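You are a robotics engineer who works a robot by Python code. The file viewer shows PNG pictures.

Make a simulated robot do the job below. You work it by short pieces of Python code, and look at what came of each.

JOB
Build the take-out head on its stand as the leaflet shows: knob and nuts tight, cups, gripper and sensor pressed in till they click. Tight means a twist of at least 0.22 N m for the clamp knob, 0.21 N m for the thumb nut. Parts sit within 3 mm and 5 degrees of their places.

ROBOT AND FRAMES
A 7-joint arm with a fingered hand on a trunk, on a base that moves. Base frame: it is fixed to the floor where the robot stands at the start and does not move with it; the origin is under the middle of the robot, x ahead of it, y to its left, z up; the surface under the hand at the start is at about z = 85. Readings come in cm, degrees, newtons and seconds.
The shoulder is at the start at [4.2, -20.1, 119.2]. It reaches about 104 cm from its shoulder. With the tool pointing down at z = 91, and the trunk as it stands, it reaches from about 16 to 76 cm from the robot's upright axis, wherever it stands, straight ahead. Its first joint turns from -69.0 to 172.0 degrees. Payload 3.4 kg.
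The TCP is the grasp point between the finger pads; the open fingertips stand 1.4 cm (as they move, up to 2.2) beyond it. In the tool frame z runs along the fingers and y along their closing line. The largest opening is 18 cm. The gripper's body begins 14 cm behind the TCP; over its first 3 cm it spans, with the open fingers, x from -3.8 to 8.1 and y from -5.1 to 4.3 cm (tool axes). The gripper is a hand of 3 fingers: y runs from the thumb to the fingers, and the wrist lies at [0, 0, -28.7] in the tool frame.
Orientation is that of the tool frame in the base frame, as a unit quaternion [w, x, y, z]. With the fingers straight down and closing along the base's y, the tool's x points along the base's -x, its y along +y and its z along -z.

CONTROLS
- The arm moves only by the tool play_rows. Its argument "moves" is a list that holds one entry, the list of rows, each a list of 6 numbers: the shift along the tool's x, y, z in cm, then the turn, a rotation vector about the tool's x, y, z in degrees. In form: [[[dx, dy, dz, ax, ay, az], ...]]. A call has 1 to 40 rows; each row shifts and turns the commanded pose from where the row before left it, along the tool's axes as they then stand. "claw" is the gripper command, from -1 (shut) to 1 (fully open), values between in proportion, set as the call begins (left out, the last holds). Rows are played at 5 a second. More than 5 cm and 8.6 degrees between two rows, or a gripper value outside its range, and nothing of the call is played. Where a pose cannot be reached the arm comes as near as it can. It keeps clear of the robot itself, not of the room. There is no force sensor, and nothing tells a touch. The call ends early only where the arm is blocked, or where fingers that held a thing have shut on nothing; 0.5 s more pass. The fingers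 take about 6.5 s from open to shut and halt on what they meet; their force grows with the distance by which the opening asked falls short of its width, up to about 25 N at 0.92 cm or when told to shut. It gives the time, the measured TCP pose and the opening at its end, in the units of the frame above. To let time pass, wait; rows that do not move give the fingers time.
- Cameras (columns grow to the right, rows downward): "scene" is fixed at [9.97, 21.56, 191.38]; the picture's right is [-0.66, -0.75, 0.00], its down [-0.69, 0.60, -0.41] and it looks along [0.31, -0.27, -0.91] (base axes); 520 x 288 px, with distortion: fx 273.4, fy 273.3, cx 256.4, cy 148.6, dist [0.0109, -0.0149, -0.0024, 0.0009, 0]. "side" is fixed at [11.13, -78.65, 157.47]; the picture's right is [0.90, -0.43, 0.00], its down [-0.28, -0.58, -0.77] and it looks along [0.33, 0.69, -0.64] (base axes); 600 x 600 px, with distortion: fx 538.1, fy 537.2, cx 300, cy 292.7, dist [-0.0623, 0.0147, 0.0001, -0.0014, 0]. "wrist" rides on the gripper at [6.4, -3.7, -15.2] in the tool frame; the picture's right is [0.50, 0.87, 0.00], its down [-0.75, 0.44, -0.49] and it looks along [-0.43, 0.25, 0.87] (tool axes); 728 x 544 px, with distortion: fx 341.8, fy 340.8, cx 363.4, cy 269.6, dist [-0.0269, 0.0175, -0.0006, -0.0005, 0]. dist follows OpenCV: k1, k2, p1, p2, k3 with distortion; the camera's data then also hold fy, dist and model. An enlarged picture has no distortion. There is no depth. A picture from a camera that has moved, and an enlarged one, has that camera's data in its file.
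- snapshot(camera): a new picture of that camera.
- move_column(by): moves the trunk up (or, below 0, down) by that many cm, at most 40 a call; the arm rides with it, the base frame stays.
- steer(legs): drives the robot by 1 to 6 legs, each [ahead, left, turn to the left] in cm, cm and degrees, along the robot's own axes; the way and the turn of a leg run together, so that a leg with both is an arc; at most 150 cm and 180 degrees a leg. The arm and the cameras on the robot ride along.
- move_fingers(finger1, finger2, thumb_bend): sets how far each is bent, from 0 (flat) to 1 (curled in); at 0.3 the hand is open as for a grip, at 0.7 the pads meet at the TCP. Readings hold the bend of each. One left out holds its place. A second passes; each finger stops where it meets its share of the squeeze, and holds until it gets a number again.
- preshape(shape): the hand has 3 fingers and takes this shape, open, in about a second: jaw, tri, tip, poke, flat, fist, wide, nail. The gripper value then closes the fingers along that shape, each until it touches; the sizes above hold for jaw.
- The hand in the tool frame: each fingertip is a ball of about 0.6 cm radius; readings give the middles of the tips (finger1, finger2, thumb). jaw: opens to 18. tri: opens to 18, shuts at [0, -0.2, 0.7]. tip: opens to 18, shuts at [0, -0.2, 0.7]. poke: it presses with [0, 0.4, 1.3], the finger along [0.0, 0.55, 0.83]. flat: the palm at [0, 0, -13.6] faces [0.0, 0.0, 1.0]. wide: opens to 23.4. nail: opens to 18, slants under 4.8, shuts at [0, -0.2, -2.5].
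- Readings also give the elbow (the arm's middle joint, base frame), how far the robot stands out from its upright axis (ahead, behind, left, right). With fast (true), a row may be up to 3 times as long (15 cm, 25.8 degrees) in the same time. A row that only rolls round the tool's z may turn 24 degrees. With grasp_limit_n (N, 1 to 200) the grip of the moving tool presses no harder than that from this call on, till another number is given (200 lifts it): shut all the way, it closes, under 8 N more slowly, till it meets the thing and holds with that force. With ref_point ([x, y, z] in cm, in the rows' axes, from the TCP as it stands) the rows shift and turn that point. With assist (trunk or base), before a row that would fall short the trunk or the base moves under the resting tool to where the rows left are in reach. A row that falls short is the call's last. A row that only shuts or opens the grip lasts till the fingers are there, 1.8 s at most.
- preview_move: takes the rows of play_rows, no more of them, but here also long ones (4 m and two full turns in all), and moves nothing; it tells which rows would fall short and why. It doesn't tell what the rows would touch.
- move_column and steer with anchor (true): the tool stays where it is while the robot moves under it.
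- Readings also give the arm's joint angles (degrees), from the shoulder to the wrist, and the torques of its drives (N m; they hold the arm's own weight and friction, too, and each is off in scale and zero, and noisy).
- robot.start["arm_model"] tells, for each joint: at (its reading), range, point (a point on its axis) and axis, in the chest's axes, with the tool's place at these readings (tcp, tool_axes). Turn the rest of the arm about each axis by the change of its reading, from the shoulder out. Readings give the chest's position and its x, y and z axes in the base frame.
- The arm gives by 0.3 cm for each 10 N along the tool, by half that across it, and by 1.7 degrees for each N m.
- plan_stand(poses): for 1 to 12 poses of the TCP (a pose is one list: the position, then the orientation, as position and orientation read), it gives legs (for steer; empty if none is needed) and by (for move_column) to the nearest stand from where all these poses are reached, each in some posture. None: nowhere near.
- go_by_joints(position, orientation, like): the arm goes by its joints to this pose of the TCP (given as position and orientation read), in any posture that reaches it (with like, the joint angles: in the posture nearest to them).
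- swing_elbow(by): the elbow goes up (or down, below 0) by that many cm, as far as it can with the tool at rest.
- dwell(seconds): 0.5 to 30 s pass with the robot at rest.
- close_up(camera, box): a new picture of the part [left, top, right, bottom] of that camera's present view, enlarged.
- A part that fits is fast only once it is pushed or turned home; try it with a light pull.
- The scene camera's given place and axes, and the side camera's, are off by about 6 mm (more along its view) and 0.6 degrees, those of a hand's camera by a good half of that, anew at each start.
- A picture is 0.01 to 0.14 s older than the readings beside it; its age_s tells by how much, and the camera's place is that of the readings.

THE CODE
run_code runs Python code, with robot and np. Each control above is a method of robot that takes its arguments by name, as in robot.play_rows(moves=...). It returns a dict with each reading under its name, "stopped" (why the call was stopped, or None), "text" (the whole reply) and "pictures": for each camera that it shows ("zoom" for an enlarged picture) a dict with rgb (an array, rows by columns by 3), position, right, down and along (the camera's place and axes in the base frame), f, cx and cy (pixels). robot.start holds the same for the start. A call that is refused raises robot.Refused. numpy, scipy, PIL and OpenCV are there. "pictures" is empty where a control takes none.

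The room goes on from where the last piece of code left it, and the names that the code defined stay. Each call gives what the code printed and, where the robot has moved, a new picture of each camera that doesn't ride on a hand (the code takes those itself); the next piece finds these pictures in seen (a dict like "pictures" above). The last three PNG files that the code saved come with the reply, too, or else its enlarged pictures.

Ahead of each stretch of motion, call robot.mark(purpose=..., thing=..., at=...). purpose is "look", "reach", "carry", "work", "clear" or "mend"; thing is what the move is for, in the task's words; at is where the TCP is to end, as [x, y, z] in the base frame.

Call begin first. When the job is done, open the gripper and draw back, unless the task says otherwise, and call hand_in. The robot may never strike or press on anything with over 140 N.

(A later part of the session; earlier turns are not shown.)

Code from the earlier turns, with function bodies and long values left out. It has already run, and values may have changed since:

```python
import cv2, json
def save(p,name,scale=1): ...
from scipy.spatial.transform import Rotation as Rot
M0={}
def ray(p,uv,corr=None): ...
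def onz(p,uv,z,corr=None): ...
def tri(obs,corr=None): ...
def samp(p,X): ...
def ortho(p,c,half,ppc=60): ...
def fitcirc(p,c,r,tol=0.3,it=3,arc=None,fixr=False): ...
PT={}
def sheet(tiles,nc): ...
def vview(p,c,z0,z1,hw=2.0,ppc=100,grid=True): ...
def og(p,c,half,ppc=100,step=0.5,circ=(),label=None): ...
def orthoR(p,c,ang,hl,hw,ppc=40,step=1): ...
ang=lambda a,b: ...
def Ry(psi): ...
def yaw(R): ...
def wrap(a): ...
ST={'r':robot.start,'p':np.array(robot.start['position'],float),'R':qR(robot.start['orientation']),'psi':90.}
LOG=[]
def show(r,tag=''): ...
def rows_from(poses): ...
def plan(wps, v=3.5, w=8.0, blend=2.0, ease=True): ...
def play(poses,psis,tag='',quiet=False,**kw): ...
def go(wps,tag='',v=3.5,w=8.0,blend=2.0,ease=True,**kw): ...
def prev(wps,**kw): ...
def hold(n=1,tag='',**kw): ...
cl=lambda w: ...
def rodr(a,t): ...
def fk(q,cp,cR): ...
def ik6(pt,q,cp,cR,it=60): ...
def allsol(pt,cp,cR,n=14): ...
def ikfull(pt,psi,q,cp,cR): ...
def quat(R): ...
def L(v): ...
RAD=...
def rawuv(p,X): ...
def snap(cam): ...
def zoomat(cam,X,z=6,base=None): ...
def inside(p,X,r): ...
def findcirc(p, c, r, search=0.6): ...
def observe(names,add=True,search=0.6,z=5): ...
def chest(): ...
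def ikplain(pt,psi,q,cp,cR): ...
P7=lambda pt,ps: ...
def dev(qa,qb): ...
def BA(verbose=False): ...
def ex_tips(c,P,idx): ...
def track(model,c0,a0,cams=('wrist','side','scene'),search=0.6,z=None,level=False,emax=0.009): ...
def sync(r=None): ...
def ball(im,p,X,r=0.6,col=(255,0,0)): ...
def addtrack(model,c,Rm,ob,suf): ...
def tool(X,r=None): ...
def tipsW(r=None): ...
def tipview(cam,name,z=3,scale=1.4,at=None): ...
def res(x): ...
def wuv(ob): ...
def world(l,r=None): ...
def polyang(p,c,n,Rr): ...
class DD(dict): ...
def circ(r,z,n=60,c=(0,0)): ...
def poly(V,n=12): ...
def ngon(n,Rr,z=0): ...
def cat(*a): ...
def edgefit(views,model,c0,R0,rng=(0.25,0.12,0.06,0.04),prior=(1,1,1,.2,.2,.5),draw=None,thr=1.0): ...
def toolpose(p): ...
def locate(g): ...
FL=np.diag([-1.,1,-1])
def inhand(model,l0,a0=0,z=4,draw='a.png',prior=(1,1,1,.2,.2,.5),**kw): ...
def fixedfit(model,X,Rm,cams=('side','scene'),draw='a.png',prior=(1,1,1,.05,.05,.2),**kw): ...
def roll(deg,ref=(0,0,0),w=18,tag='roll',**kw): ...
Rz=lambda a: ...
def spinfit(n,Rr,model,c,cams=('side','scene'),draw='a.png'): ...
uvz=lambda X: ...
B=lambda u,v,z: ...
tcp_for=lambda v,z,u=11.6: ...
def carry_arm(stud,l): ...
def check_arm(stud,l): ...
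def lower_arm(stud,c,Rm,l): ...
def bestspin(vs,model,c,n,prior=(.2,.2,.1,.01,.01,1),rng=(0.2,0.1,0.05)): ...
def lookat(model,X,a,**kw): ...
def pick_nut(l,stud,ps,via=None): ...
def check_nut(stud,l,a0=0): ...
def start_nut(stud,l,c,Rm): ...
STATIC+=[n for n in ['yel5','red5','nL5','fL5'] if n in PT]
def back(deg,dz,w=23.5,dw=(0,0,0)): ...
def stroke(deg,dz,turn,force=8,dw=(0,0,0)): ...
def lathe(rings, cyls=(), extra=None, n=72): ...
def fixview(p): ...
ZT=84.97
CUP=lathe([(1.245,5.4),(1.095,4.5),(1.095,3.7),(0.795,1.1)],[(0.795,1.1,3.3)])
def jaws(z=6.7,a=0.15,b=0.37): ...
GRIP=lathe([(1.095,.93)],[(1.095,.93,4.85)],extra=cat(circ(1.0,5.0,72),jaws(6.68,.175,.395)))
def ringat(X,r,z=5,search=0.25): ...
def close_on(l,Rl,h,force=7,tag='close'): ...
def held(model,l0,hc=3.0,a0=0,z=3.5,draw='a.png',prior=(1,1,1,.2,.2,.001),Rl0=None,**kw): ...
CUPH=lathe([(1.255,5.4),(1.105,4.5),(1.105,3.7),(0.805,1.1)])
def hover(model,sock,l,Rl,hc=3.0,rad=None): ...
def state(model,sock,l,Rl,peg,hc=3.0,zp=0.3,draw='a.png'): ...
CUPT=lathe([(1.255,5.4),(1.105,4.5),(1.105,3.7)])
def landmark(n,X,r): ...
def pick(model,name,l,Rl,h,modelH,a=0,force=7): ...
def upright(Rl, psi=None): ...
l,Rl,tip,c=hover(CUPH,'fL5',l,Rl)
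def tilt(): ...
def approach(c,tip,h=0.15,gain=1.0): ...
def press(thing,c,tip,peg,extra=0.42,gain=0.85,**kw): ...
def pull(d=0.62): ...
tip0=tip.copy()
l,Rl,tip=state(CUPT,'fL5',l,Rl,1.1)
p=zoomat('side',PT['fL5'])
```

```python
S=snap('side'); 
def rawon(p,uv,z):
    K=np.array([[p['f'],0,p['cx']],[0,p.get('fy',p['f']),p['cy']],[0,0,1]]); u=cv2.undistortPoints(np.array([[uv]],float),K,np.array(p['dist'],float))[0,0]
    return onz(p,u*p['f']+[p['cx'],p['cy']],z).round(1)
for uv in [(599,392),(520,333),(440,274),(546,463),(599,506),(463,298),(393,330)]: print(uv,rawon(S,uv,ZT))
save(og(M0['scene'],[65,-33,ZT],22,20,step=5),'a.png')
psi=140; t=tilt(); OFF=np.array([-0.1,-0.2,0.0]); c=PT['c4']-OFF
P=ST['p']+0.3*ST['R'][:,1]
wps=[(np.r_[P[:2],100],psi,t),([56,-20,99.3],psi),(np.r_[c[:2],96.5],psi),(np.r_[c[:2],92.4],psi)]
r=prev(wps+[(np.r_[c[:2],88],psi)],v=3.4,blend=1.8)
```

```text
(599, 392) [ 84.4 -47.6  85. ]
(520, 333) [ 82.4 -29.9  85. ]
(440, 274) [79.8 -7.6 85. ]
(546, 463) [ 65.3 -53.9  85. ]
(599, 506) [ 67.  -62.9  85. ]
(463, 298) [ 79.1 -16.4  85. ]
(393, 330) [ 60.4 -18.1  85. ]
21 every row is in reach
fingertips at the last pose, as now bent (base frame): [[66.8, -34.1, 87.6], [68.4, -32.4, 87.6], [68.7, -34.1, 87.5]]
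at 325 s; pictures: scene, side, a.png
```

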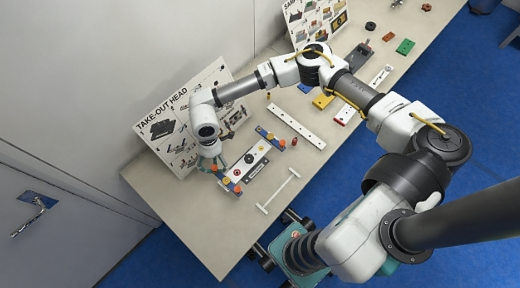

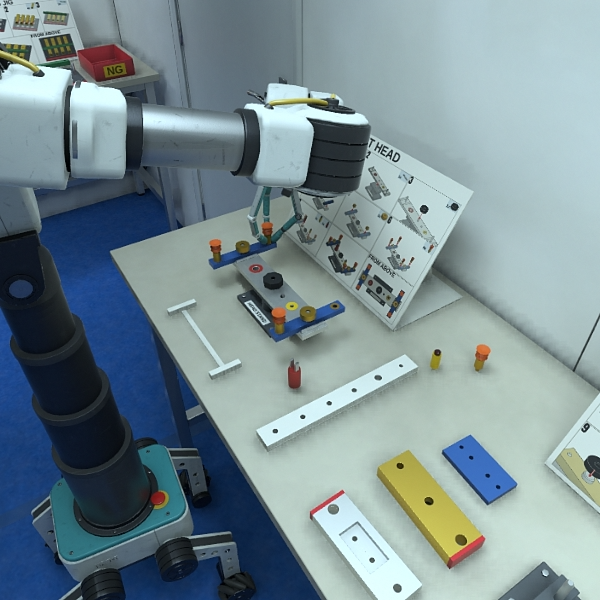

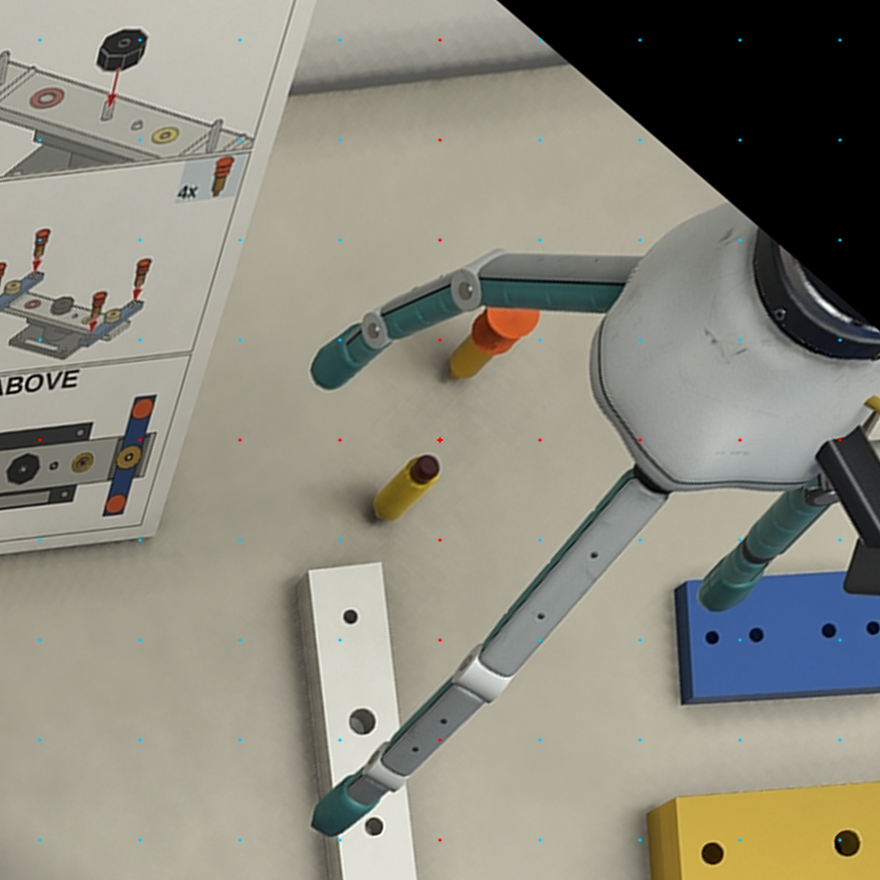

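```python
STATIC.remove('fL5'); landmark('k3',[46.52,10.91,96.46],RAD['c1'])
robot.mark(purpose='clear',thing='third cup',at=np.r_[P[:2],98.6].round(2).tolist())
hold(1,'open',claw=cl(4.0))
robot.mark(purpose='reach',thing='fourth cup',at=[round(c[0],2),round(c[1],2),87.95])
go(wps,'over c4',v=3.4,blend=1.8)
g=observe(STATIC,z=3.5); locate(g)
l,Rl=lookat(CUP,np.r_[PT['c4'][:2],ZT],0,prior=(1,1,.03,.002,.002,.001),z=3); print('cup from tool',(ST['true'][1]@(l+Rl@[0,0,2.25])).round(3))
save(snap('wrist'),'b.png')
```

```text
open t 326.2 pos [46.91, 10.76, 94.03] err [-0.07 -0.01 -0.  ] rot err [-0.11 -0.07 -0.26] psi 140.0 w 3.93 stop None
   q [77.5, 12.6, -98.2, 78.3, -92.6, 73.5, 105.9] tq [24.34, -0.63, 8.84, 2.43, 1.04, -0.08, 0.14] tips [[2.31, 1.39, 0.7], [-2.23, 1.37, 0.72], [-0.03, -2.59, 0.6]]
over c4 t 330.7 pos [68.22, -33.48, 92.63] err [-0.17  0.04  0.23] rot err [-0.09  0.46 -0.1 ] psi 140.0 w 3.89 stop None
   q [77.8, 35.2, -96.9, 40.9, -86.4, 73.5, 45.9] tq [26.56, 3.08, 5.78, 0.92, 0.77, -0.18, 0.2] tips [[2.36, 1.32, 0.82], [-2.23, 1.37, 0.72], [-0.03, -2.59, 0.6]]
seen {'w2': [-0.13, 0.01], 'c4': [-0.1, 0.02]}
true TCP [ 68.24 -33.67  92.54] true-reading [ 0.1  -0.01 -0.02] true-cmd [-0.15 -0.15  0.14] rot true-cmd [-0.16  0.46 -0.09] worst 1.5
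in tool [-0.018 -0.097  7.543] axis tilt deg [0.15 0.1 ] spin -50.0 inliers 0.88
cup from tool [ 0.036 -0.067 -5.294]
at 331 s; pictures: scene, side, a.png, b.png
```

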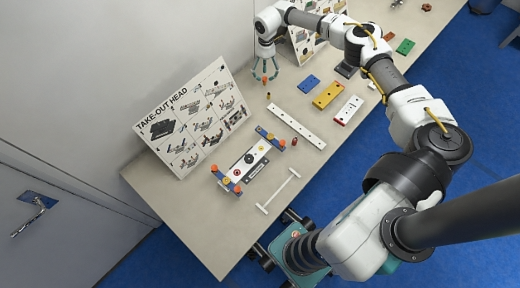

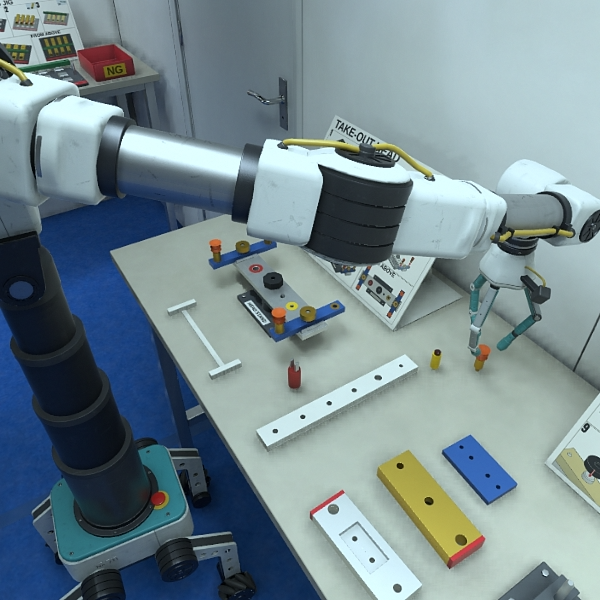

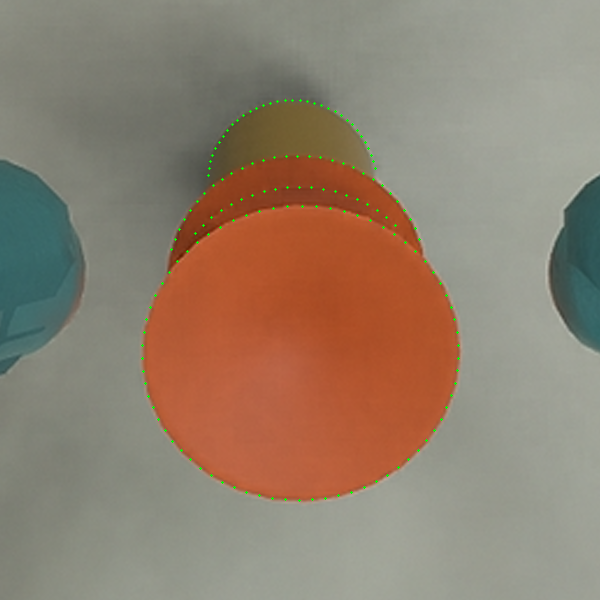

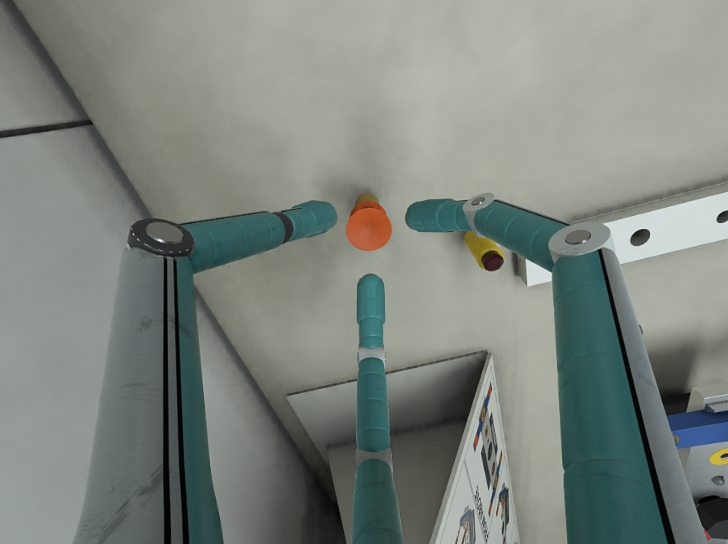

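```python
CH=np.array([0.04,-0.04,0])
def close_on(l,Rl,h,force=7,tag='close'):
    d=ST['R']@np.r_[(l+Rl@[0,0,h])[:2],0]
    if np.linalg.norm(d)>0.08:
        P=ST['p']+0.8*d; play([(P,ST['R'])]*6,[ST['psi']]*6,tag=tag,claw=-1,grasp_limit_n=force)
    else: hold(2,tag,claw=-1,grasp_limit_n=force)
l,Rl=pick(CUP,'c4',l,Rl,2.3,CUPH)
```

```text
down t 333.2 pos [68.14, -33.55, 87.98] err [-0.28 -0.02  0.12] rot err [-0.15  0.31 -0.1 ] psi 140.0 w 3.89 stop None
   q [73.7, 32.5, -96.5, 35.6, -86.1, 70.0, 43.4] tq [26.86, 3.45, 5.48, 0.54, 0.93, 0.03, 0.1] tips [[2.36, 1.32, 0.82], [-2.23, 1.37, 0.72], [-0.03, -2.59, 0.6]]
seen {'w2': [-0.04, 0.01], 'c4': [-0.04, 0.01]}
true TCP [ 68.08 -33.63  88.02] true-reading [ 0.04 -0.01 -0.  ] true-cmd [-0.35 -0.1   0.17] rot true-cmd [-0.25  0.4  -0.16] worst 0.6
peg tip in tool [-0.083 -0.225  3.062] axis tilt (tool) deg [0.34 0.13] spin -50.0 inliers 0.92
grip point off chuck centre [-0.11  -0.179  0.762]
close t 334.9 pos [68.29, -33.56, 87.93] err [-0.3  -0.    0.07] rot err [-0.09  0.46 -0.1 ] psi 140.0 w 1.17 stop None
   q [73.6, 32.0, -96.4, 34.5, -85.9, 70.1, 42.7] tq [27.19, 3.41, 5.38, 0.72, 0.9, -0.06, 0.16] tips [[0.87, 0.61, 0.83], [-1.09, 0.62, 0.67], [-0.04, -1.18, 0.74]]
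peg tip in tool [-0.012 -0.117  2.528] axis tilt (tool) deg [ 1.73 -0.81] spin -50.0 inliers 0.33
at 335 s; pictures: scene, side, a.png
```

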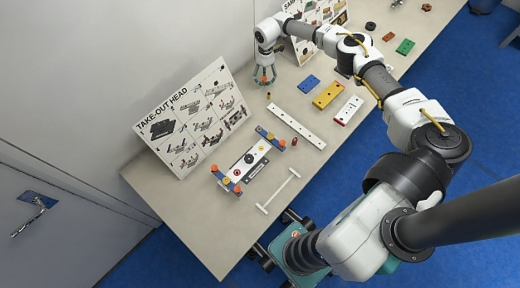

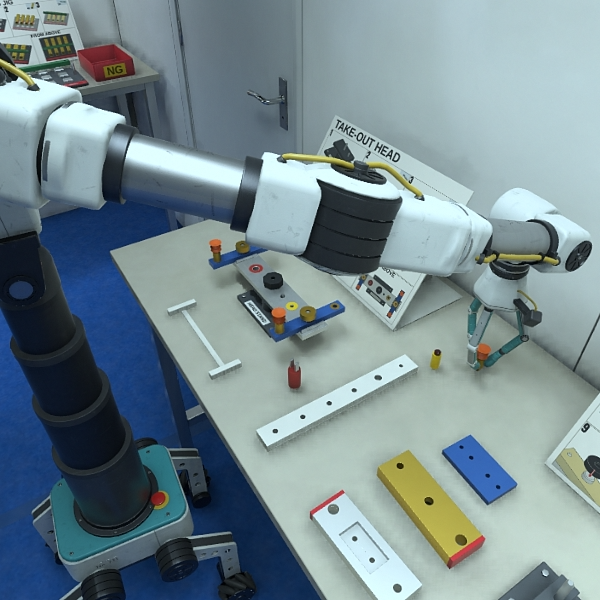

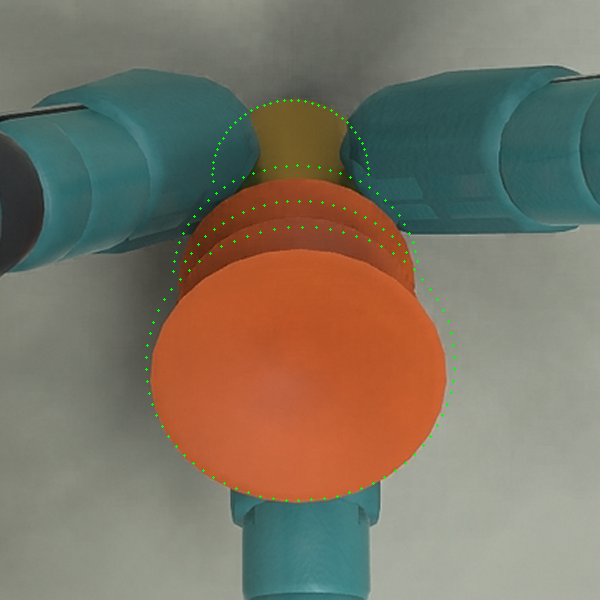

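```python
def heldfit(model,l0,Rl0,hc=3.0,zp=0.05,draw='a.png',span=(0,-4,4)):
    W=snap('wrist'); T,R=toolpose(W); l0=np.array(l0,float); p=zoomat('wrist',T+R@(l0+Rl0@[0,0,hc]),3.5,W); T,R=toolpose(p); res=[]
    pr=(1,1,zp,.2,.2,.001 if model is not GRIP else .2)
    for a in span:
        for b in span:
            res.append(edgefit([p],model,T+R@l0,R@Rot.from_rotvec(np.radians([a,b,0])).as_matrix()@Rl0,prior=pr))
            if res[-1][2]>0.88: break
        if res[-1][2]>0.88: break
    c,Rm,q=max(res,key=lambda x:x[2]); c,Rm,q=edgefit([p],model,c,Rm,prior=pr,draw=draw,rng=(.08,.04))
    l=R.T@(c-T); Rl=R.T@Rm; print('peg tip in tool',l.round(3),'axis tilt (tool) deg',np.degrees(Rl[:2,2]).round(2),'inliers %.2f'%q); return l,Rl
l,Rl=heldfit(CUPH,[0,-0.1,3.03],FL)
```

```text
peg tip in tool [-0.079 -0.013  3.037] axis tilt (tool) deg [-1.32  0.22] inliers 0.92
at 335 s; pictures: a.png
```

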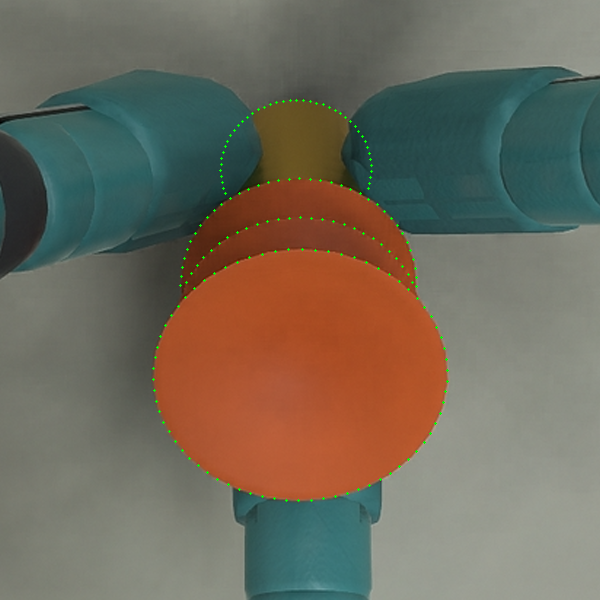

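```python
psi=160; OFF=np.array([-0.2,-0.05,0.14])
tgt=PT['fR5']+[0,0,0.6]-Ry(psi)@(l+[-0.03,0,0])-OFF
wps=[(np.r_[ST['p'][:2],95],140),(np.r_[ST['p'][:2]*.6+tgt[:2]*.4,97.8],149),(np.r_[tgt[:2],97.8],psi),(tgt,psi)]
r=prev(wps,v=3,blend=2); assert 'every row is in reach' in r['text']
robot.mark(purpose='carry',thing='fourth cup',at=(tgt-[0,0,1.7]).round(2).tolist())
go(wps,'carry',v=3,blend=2,claw=-1,grasp_limit_n=11)
l,Rl=heldfit(CUPH,l,Rl)
l,Rl,tip,c=hover(CUPH,'fR5',l,Rl)
cc,Rm=fixedfit(CUP,tip,ST['true'][1]@Rl,draw='c.png',prior=(1,1,1,.05,.05,.001))
```

```text
14 every row is in reach
fingertips at the last pose, as now bent (base frame): [[48.5, -14.5, 95.1], [49.2, -12.7, 95.1], [50.5, -14.3, 95.1]]
carry t 338.7 pos [49.29, -13.82, 95.98] err [-0.24  0.08  0.32] rot err [ 0.12  0.23 -0.27] psi 160.0 w 1.24 stop None
   q [82.5, 41.8, -100.9, 95.5, -97.4, 74.9, 75.5] tq [22.07, 1.45, 9.06, 1.7, 0.94, -0.1, 0.1] tips [[0.87, 0.61, 0.83], [-1.09, 0.62, 0.67], [-0.04, -1.18, 0.74]]
peg tip in tool [-0.115 -0.012  2.992] axis tilt (tool) deg [-0.99  0.11] inliers 0.90
seen {'pin': [0.03, -0.09], 'yel5': [0.04, -0.1], 'red5': [-0.0, -0.09], 'k1': [0.02, -0.11], 'k2': [-0.03, -0.09]}
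true TCP [ 49.33 -13.91  95.93] true-reading [-0.05  0.1  -0.04] true-cmd [-0.2  -0.01  0.28] rot true-cmd [ 0.14  0.23 -0.32] worst 1.7
peg tip in tool [-0.114 -0.014  2.992] axis tilt (tool) deg [-0.99  0.13] spin -0.0 inliers 0.90
ring [ 49.35  -13.813  92.16 ] r 0.929 e 0.0105
peg tip [ 49.375 -13.798  92.942] minus socket (map) [-0.005  0.052  0.782] minus socket (seen) [0.025 0.015 0.782] lean [0.45 0.83]
fixed fit [ 49.398 -13.83   92.999] tilt [0.6 0.7] spin 69.7 inl 0.72
at 339 s; pictures: scene, side, a.png, b.png, c.png
```

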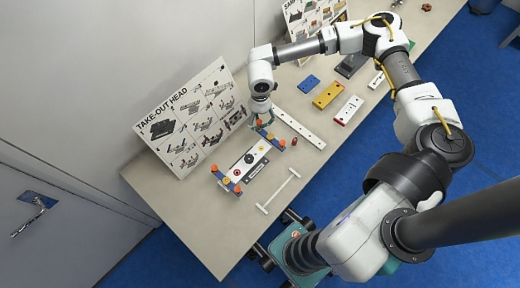

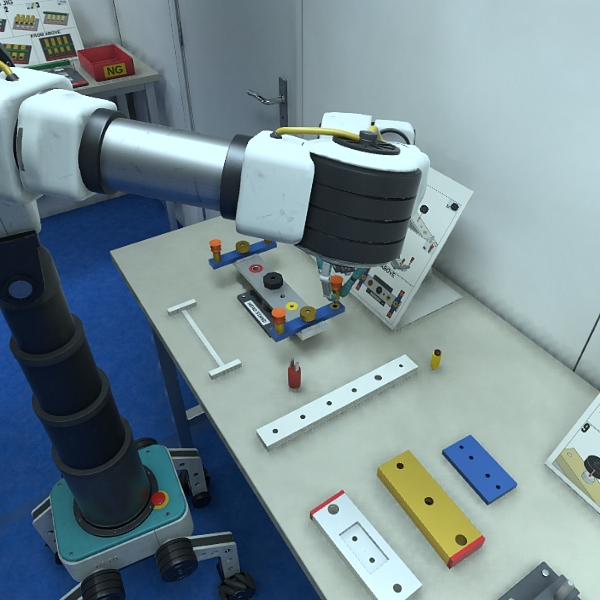

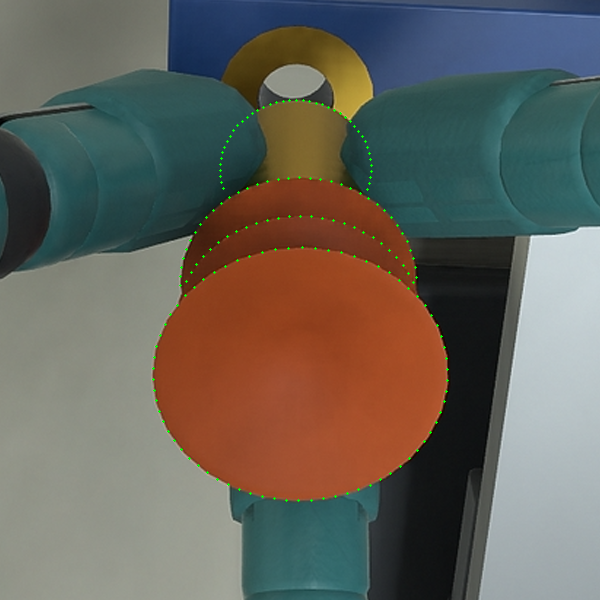

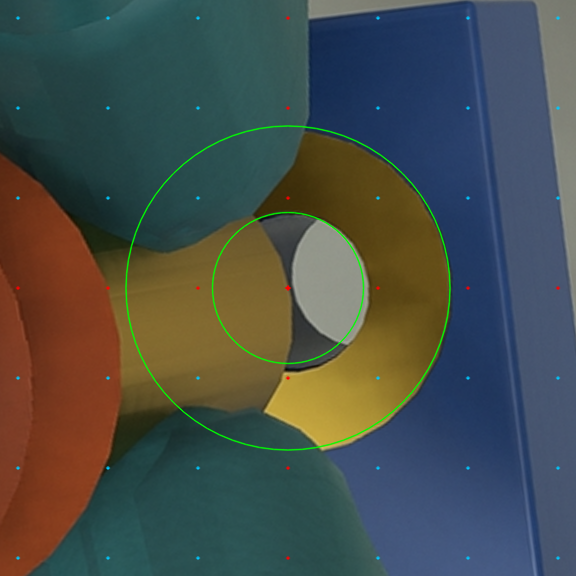

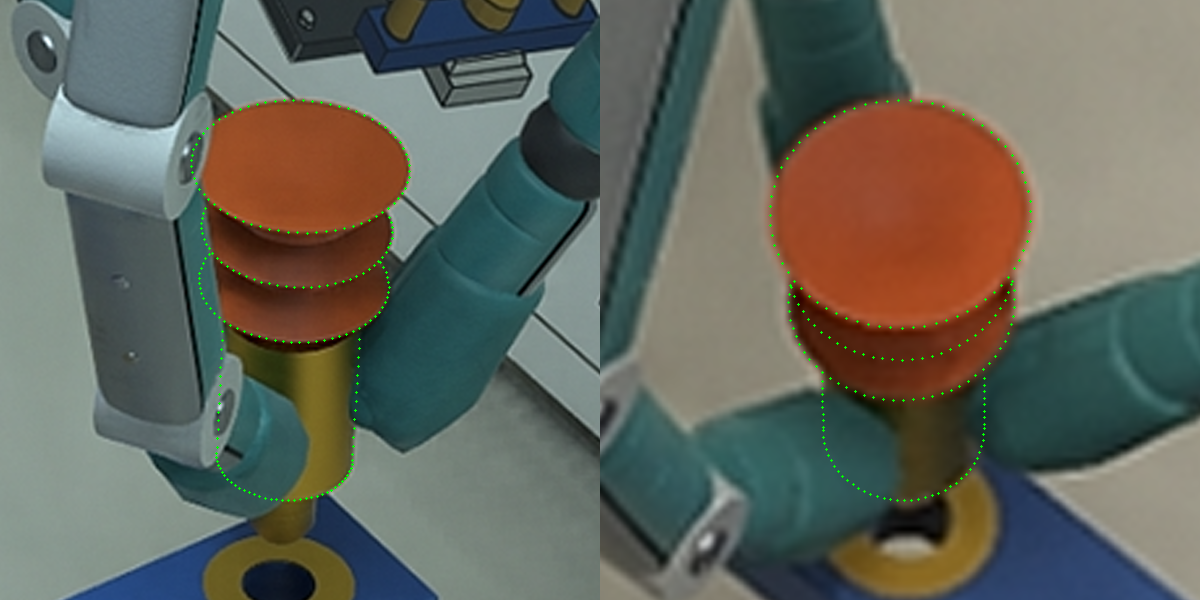

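```python
PT['fR5']=np.array([49.365,-13.85,92.16])
press('fourth cup',PT['fR5']+[-0.02,-0.02,0],tip,1.1,extra=0.42)
l,Rl,tip=state(CUPT,'fR5',l,Rl,1.1); tip0=tip.copy()
cc,Rm=fixedfit(CUPT,tip0,np.eye(3),draw='b.png',prior=(1,1,1,.001,.001,.001))
p=zoomat('side',PT['fR5']); save(vview(p,PT['fR5'],90.8,94.5,hw=1.8,ppc=150),'c.png')
```

```text
press t 341.2 pos [49.45, -13.57, 94.48] err [-0.06  0.39  1.12] rot err [ 0.41  0.01 -0.11] psi 160.0 w 1.45 stop None
   q [81.0, 41.4, -101.0, 94.1, -98.3, 73.3, 74.8] tq [12.67, 3.42, 1.09, -0.68, -1.42, 0.24, 0.12] tips [[0.57, 0.77, 0.65], [-1.29, 0.67, 0.65], [-0.02, -1.05, 0.64]]
seen {'pin': [0.02, -0.03], 'yel5': [0.03, -0.04], 'red5': [-0.01, -0.09], 'k1': [0.06, -0.02]}
true TCP [ 49.43 -13.74  94.57] true-reading [-0.01 -0.02  0.05] true-cmd [-0.07  0.22  1.21] rot true-cmd [ 0.36 -0.05 -0.21] worst 1.4
peg tip in tool [-0.839 -0.035  4.071] axis tilt (tool) deg [2.86 4.34] spin 0.1 inliers 0.53
shoulder minus socket [ 0.297  0.884 -0.565] lean [-5.11 -1.55] yaw 69.9
fixed fit [ 49.863 -12.88   90.522] tilt [0. 0.] spin 0.0 inl 0.31
at 341 s; pictures: scene, side, a.png, b.png, c.png
```

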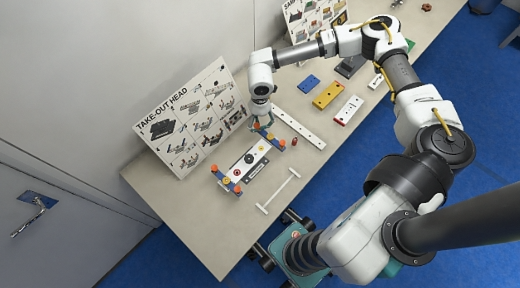

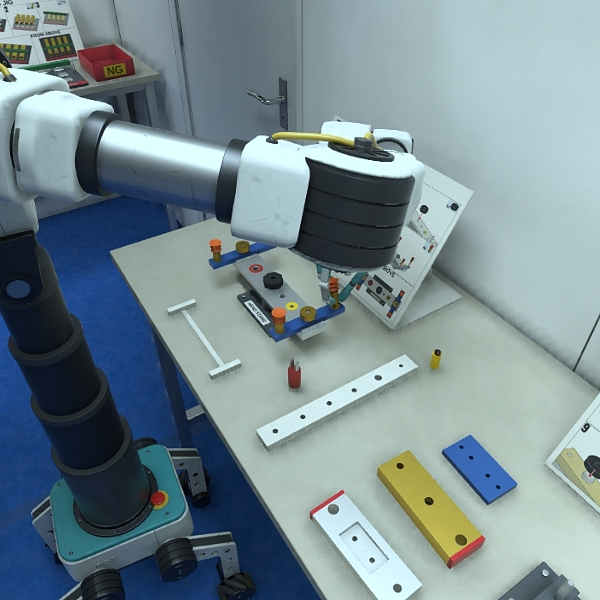

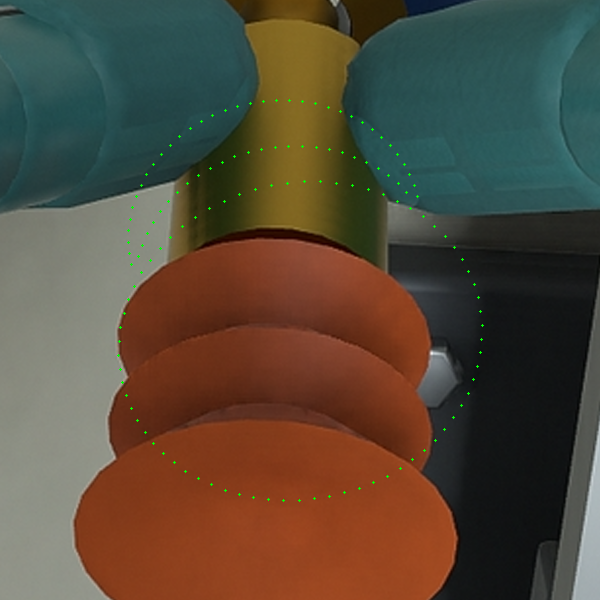

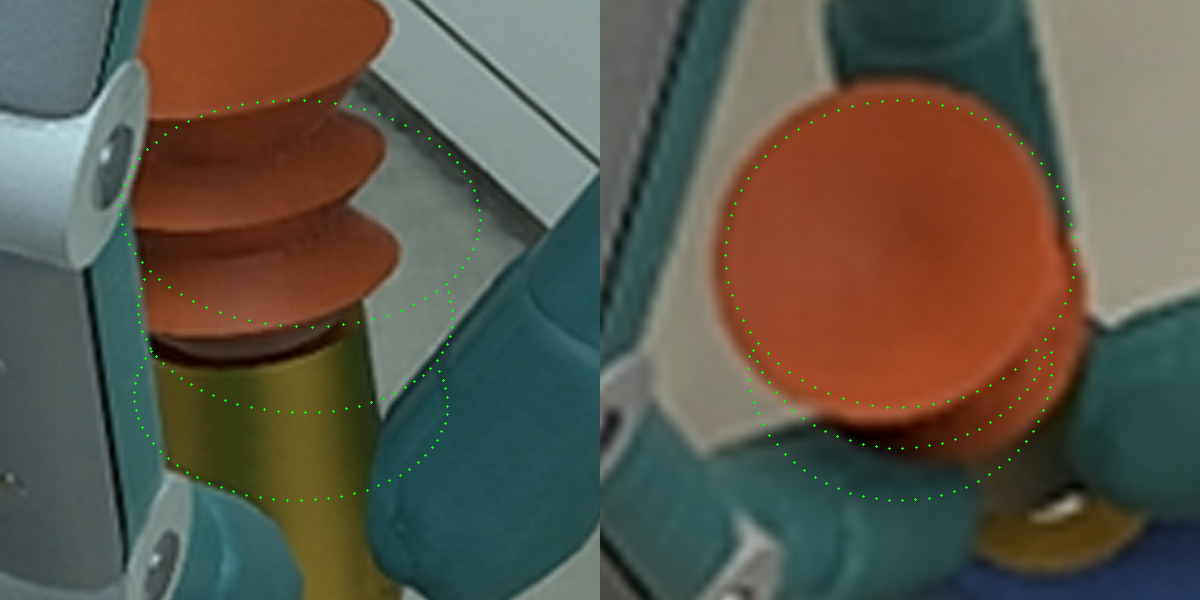

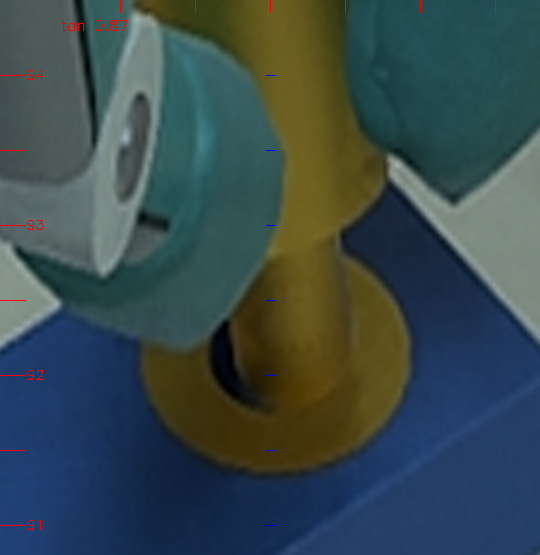

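```python
T,R=ST['true']
R0=Rot.from_rotvec(np.radians([5,10,0])).as_matrix()@FL; print(R0[:,2])
l,Rl=heldfit(CUPH,R.T@(PT['fR5']+[0.15,-0.15,0]-T),R0,zp=0.2,span=(0,-3,3,-6,6))
tip=T+R@l; print(tip-PT['fR5'],np.degrees((R@Rl)[:2,2]))
cc,Rm=fixedfit(CUP,tip,R@Rl,draw='b.png',prior=(1,1,1,.05,.05,.001))
p=fixview(zoomat('wrist',PT['fR5'],6)); save(og(p,PT['fR5'],1.6,180,circ=(0.44,0.9)),'c.png')
```

```text
[-0.17342741  0.08671371 -0.98102175]
peg tip in tool [ 0.264 -0.123  2.545] axis tilt (tool) deg [-17.17   6.88] inliers 0.94
[ 0.09537459 -0.16220295 -0.14082009] [-0.57078364 18.1478787 ]
fixed fit [ 49.473 -14.061  92.057] tilt [-0.6 18.1] spin 68.8 inl 0.69
at 341 s; pictures: a.png, b.png, c.png
```

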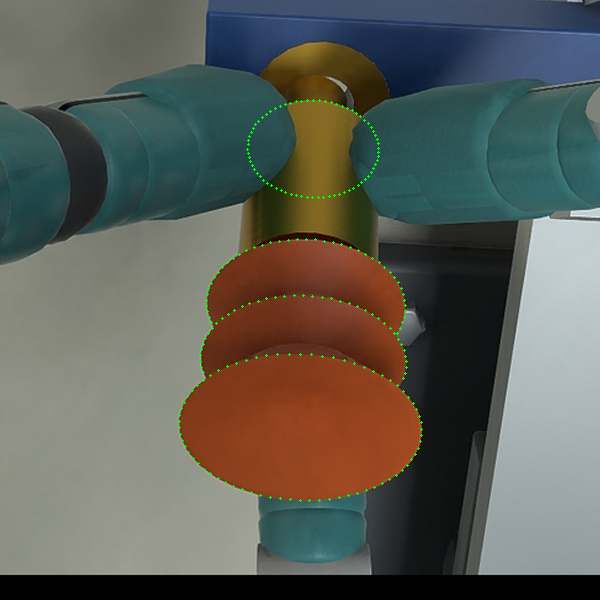

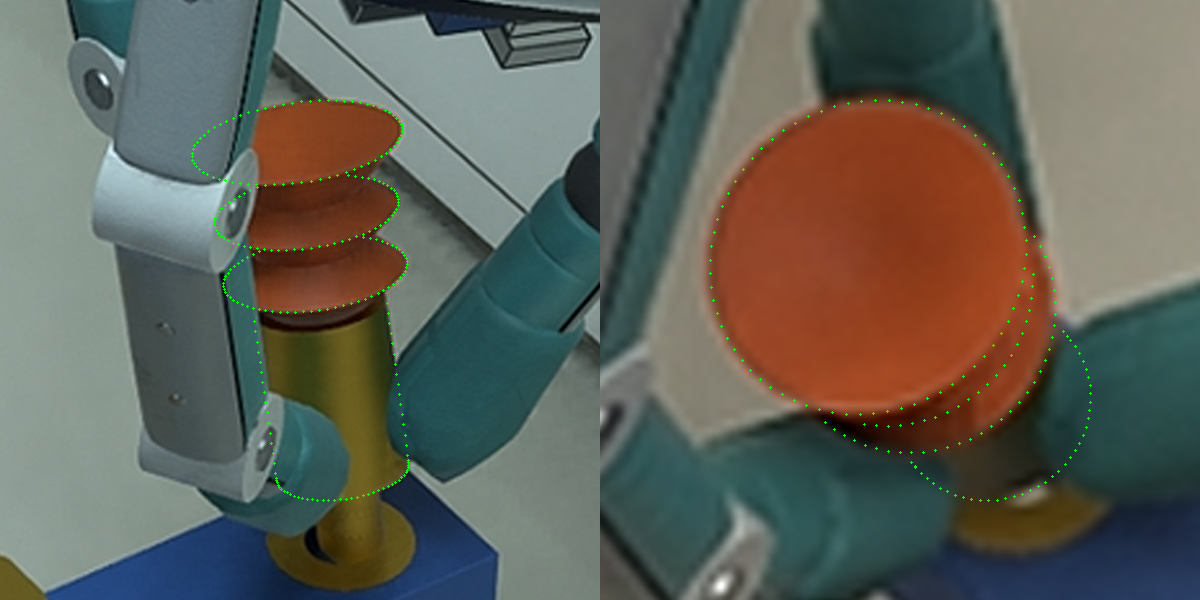

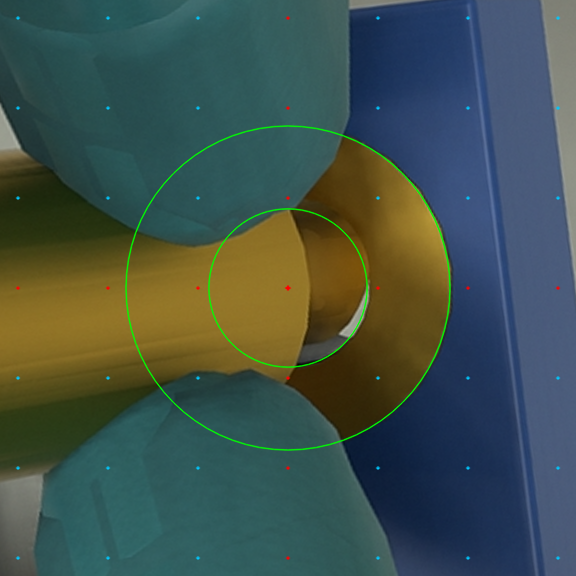

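```python
tv,Rn=upright(Rl); tv=tv*0.8; Rn=Rot.from_rotvec(np.radians(tv)).as_matrix()@Ry(psi); print(tv)
OFF=np.array([-0.12,-0.08,0.15])
tgt=PT['fR5']+[0,0,0.5]-Rn@(l+[0,0,0.1])-OFF; print(tgt-ST['p'])
wps=[(ST['p']+[0,0,1.7],psi),(tgt,psi,tv)]
r=prev(wps,v=0.6,w=4,blend=.15); assert 'every row is in reach' in r['text']
robot.mark(purpose='mend',thing='fourth cup',at=(tgt-[0,0,1.2]).round(2).tolist())
go(wps,'ease',v=0.6,w=4,blend=.15)
l,Rl=heldfit(CUPH,l+[0,0,.1],Rl,zp=0.2,span=(0,-2,2,-4,4))
l,Rl,tip,c=hover(CUPH,'fR5',l,Rl)
cc,Rm=fixedfit(CUP,tip,ST['true'][1]@Rl,draw='c.png',prior=(1,1,1,.05,.05,.001))
```

```text
[14.7711438   0.51968144 -0.01542372]
[-0.02202267 -0.20401413  1.7861108 ]
9 every row is in reach
fingertips at the last pose, as now bent (base frame): [[48.5, -14.3, 94.6], [49.1, -12.6, 95.0], [50.3, -14.4, 94.6]]
ease t 343.4 pos [49.47, -14.16, 95.28] err [-0.01  0.    0.14] rot err [-0.03  0.27 -0.07] psi 160.0 w 1.31 stop None
   q [75.9, 50.9, -96.1, 94.8, -89.1, 64.2, 61.9] tq [20.43, 2.69, 9.26, 2.58, 1.14, -0.3, 0.09] tips [[0.65, 0.68, 0.72], [-1.26, 0.6, 0.71], [0.0, -1.09, 0.63]]
peg tip in tool [ 0.064 -0.168  2.788] axis tilt (tool) deg [-10.15   5.85] inliers 0.88
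seen {'pin': [-0.08, -0.07], 'yel5': [-0.08, -0.06], 'red5': [-0.1, -0.11], 'k1': [-0.06, -0.04], 'k2': [-0.06, -0.18]}
true TCP [ 49.32 -14.31  95.24] true-reading [0.09 0.   0.04] true-cmd [-0.16 -0.15  0.09] rot true-cmd [ 0.03  0.26 -0.16] worst 1.3
peg tip in tool [ 0.066 -0.165  2.788] axis tilt (tool) deg [-10.17   5.82] spin 0.1 inliers 0.91
ring [ 49.347 -13.844  92.16 ] r 0.903 e 0.0053
peg tip [ 49.417 -13.716  92.509] minus socket (map) [0.052 0.134 0.349] minus socket (seen) [0.07  0.128 0.349] lean [-1.23 -3.16]
fixed fit [ 49.4   -13.6    92.735] tilt [-1.2 -4.4] spin 70.2 inl 0.73
at 343 s; pictures: scene, side, a.png, b.png, c.png
```

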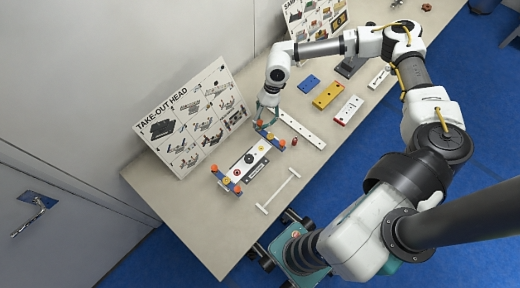

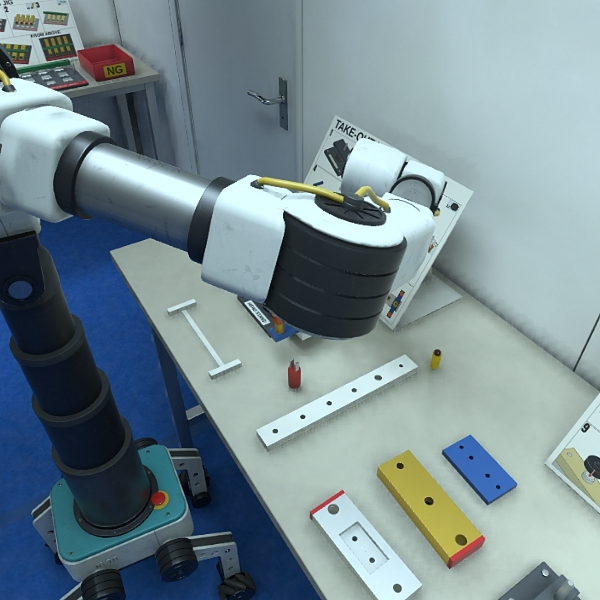

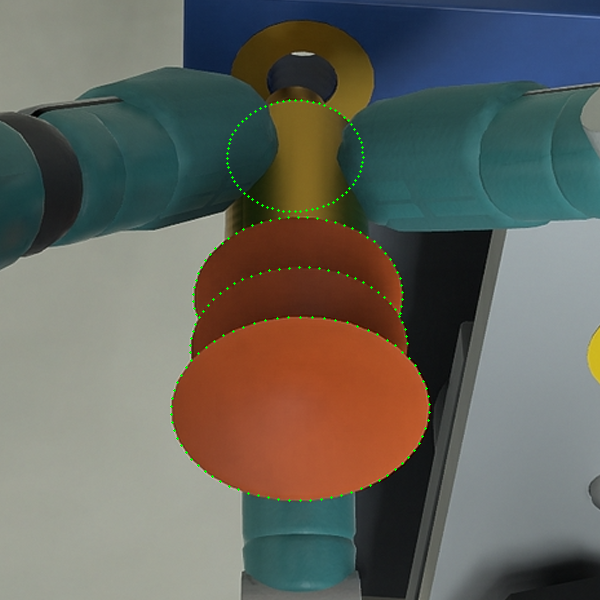

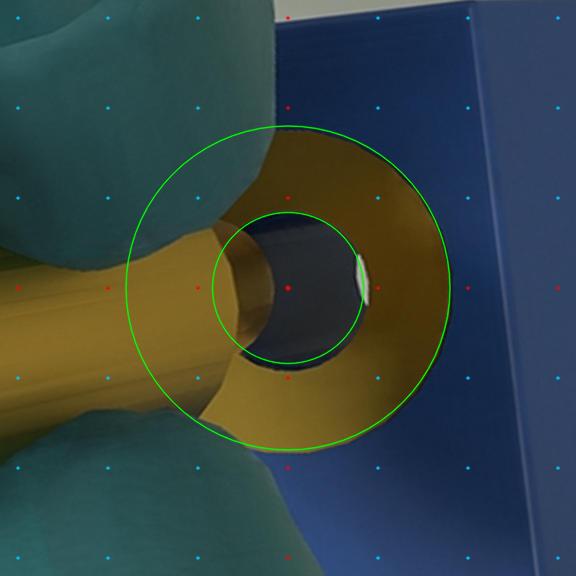

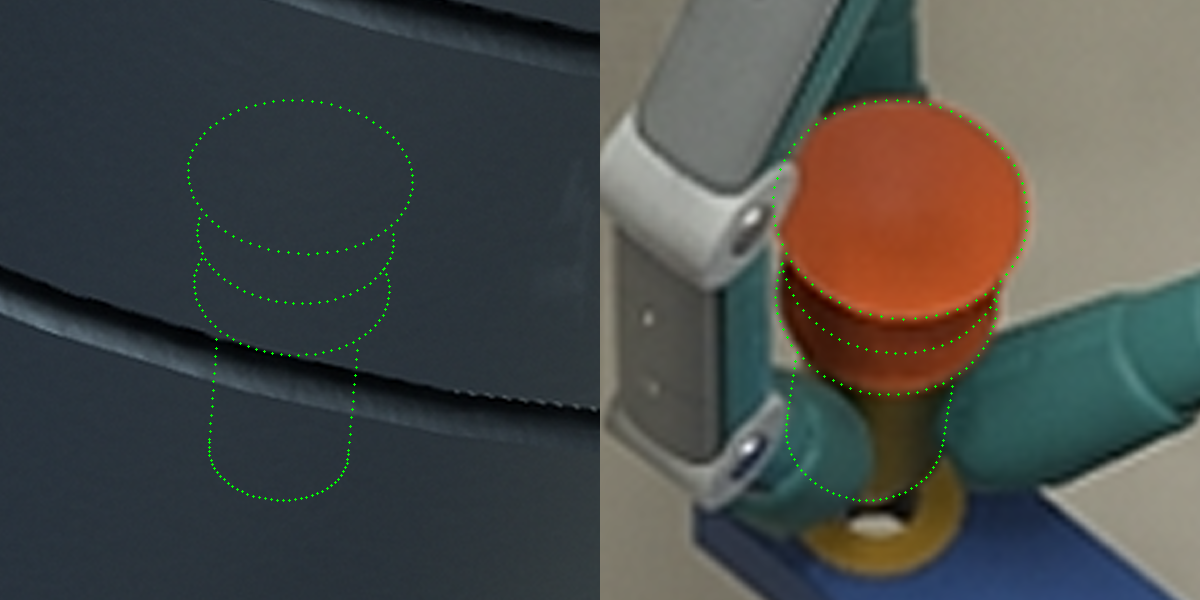

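```python
def trueup(c,l,Rl,h,psi=None,v=0.4):
    T,R=ST['true']; psi=ST['psi'] if psi is None else psi; tv,Rn=upright(Rl,psi)
    tgt=c+[0,0,h]-Rn@l-(T-ST['p']); go([(tgt,psi,tv)],'mouth',v=v,w=2.5)
PT['fR5']=np.array([49.355,-13.85,92.16])
trueup(c,l,Rl,0.14)
l,Rl,tip,c=hover(CUPH,'fR5',l,Rl)
```

```text
mouth t 344.9 pos [49.39, -14.22, 95.12] err [-0.08 -0.08  0.16] rot err [ 0.03  0.27 -0.41] psi 160.0 w 1.32 stop None
   q [77.1, 48.7, -96.9, 93.7, -90.2, 67.1, 64.0] tq [20.79, 2.42, 8.95, 3.0, 0.94, -0.26, 0.14] tips [[0.65, 0.68, 0.72], [-1.26, 0.6, 0.71], [0.0, -1.09, 0.63]]
seen {'pin': [0.05, 0.0], 'yel5': [0.05, -0.0], 'k1': [0.04, 0.02], 'k2': [0.07, -0.05]}
true TCP [ 49.35 -14.37  95.07] true-reading [-0.05 -0.02  0.  ] true-cmd [-0.12 -0.23  0.11] rot true-cmd [ 0.06  0.23 -0.45] worst 0.7
peg tip in tool [ 0.057 -0.166  2.785] axis tilt (tool) deg [-10.2   5.9] spin 0.1 inliers 0.90
ring [ 49.353 -13.854  92.16 ] r 0.899 e 0.0058
peg tip [ 49.396 -13.917  92.316] minus socket (map) [ 0.041 -0.067  0.156] minus socket (seen) [ 0.043 -0.063  0.156] lean [-0.09  0.03]
at 345 s; pictures: scene, side, a.png, b.png
```

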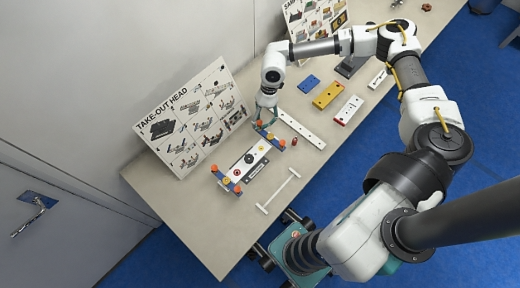

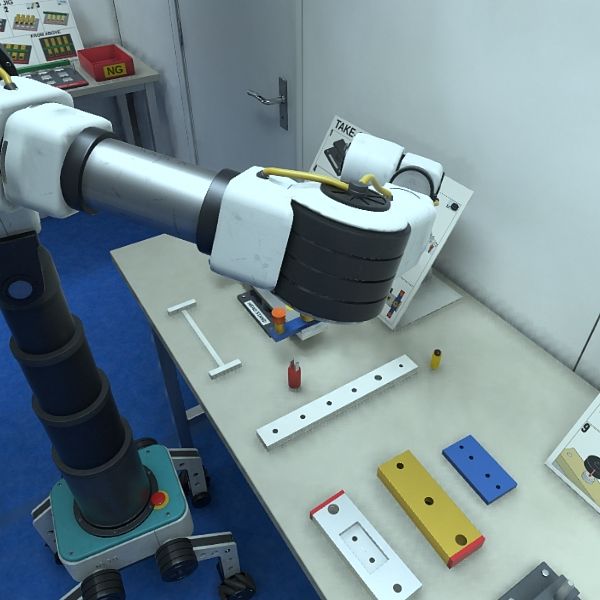

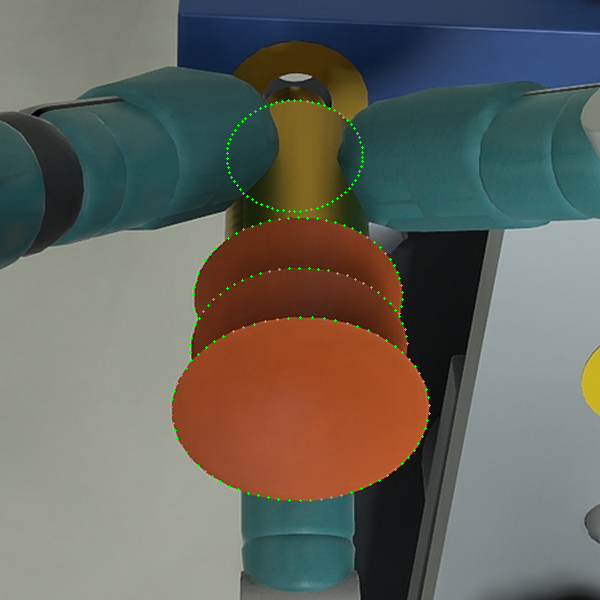

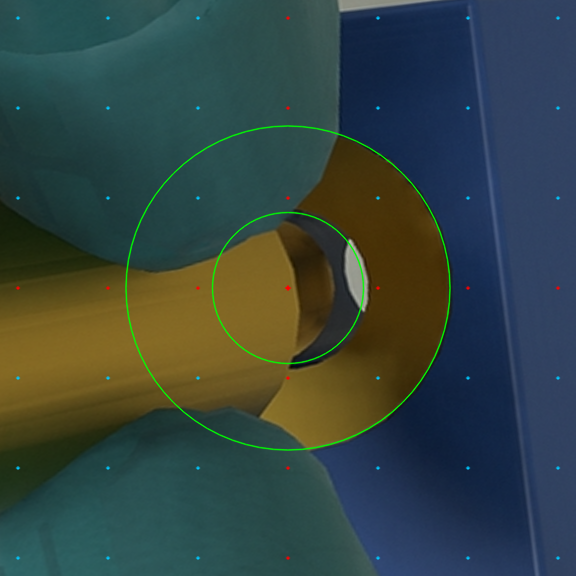

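```python
def enter(c,tip,depth=0.38,gain=0.8):
    d=c-tip; P=ST['p']+np.r_[d[:2]*gain,0]; psi=ST['psi']; t=tilt()
    go([(P+[0,0,-0.06],psi,t),(P+[0,0,d[2]-depth],psi,t)],'enter',v=0.2,blend=.03)
enter(c,tip)
l,Rl,tip=state(CUPH,'fR5',l,Rl,1.1,zp=0.05)
p=fixview(zoomat('wrist',PT['fR5'],6)); save(og(p,PT['fR5'],1.6,180,circ=(0.44,0.9)),'c.png')
```

```text
enter t 346.0 pos [49.31, -14.06, 94.63] err [-0.13  0.03  0.2 ] rot err [ 0.1   0.18 -0.42] psi 160.0 w 1.32 stop None
   q [76.6, 48.4, -97.0, 93.5, -90.5, 66.7, 64.1] tq [20.77, 1.91, 8.94, 2.61, 0.99, -0.26, 0.13] tips [[0.65, 0.68, 0.72], [-1.26, 0.6, 0.71], [0.0, -1.09, 0.63]]
seen {'pin': [-0.1, -0.0], 'k1': [-0.08, -0.04], 'k2': [-0.18, 0.05]}
true TCP [ 49.28 -14.25  94.61] true-reading [ 0.06  0.02 -0.02] true-cmd [-0.16 -0.16  0.18] rot true-cmd [ 0.1   0.28 -0.45] worst 1.6
peg tip in tool [ 0.064 -0.164  2.781] axis tilt (tool) deg [-10.33   5.9 ] spin 0.1 inliers 0.90
shoulder minus socket [-0.038  0.057  0.795] lean [0.   0.12] yaw 70.2
at 346 s; pictures: scene, side, a.png, c.png
```

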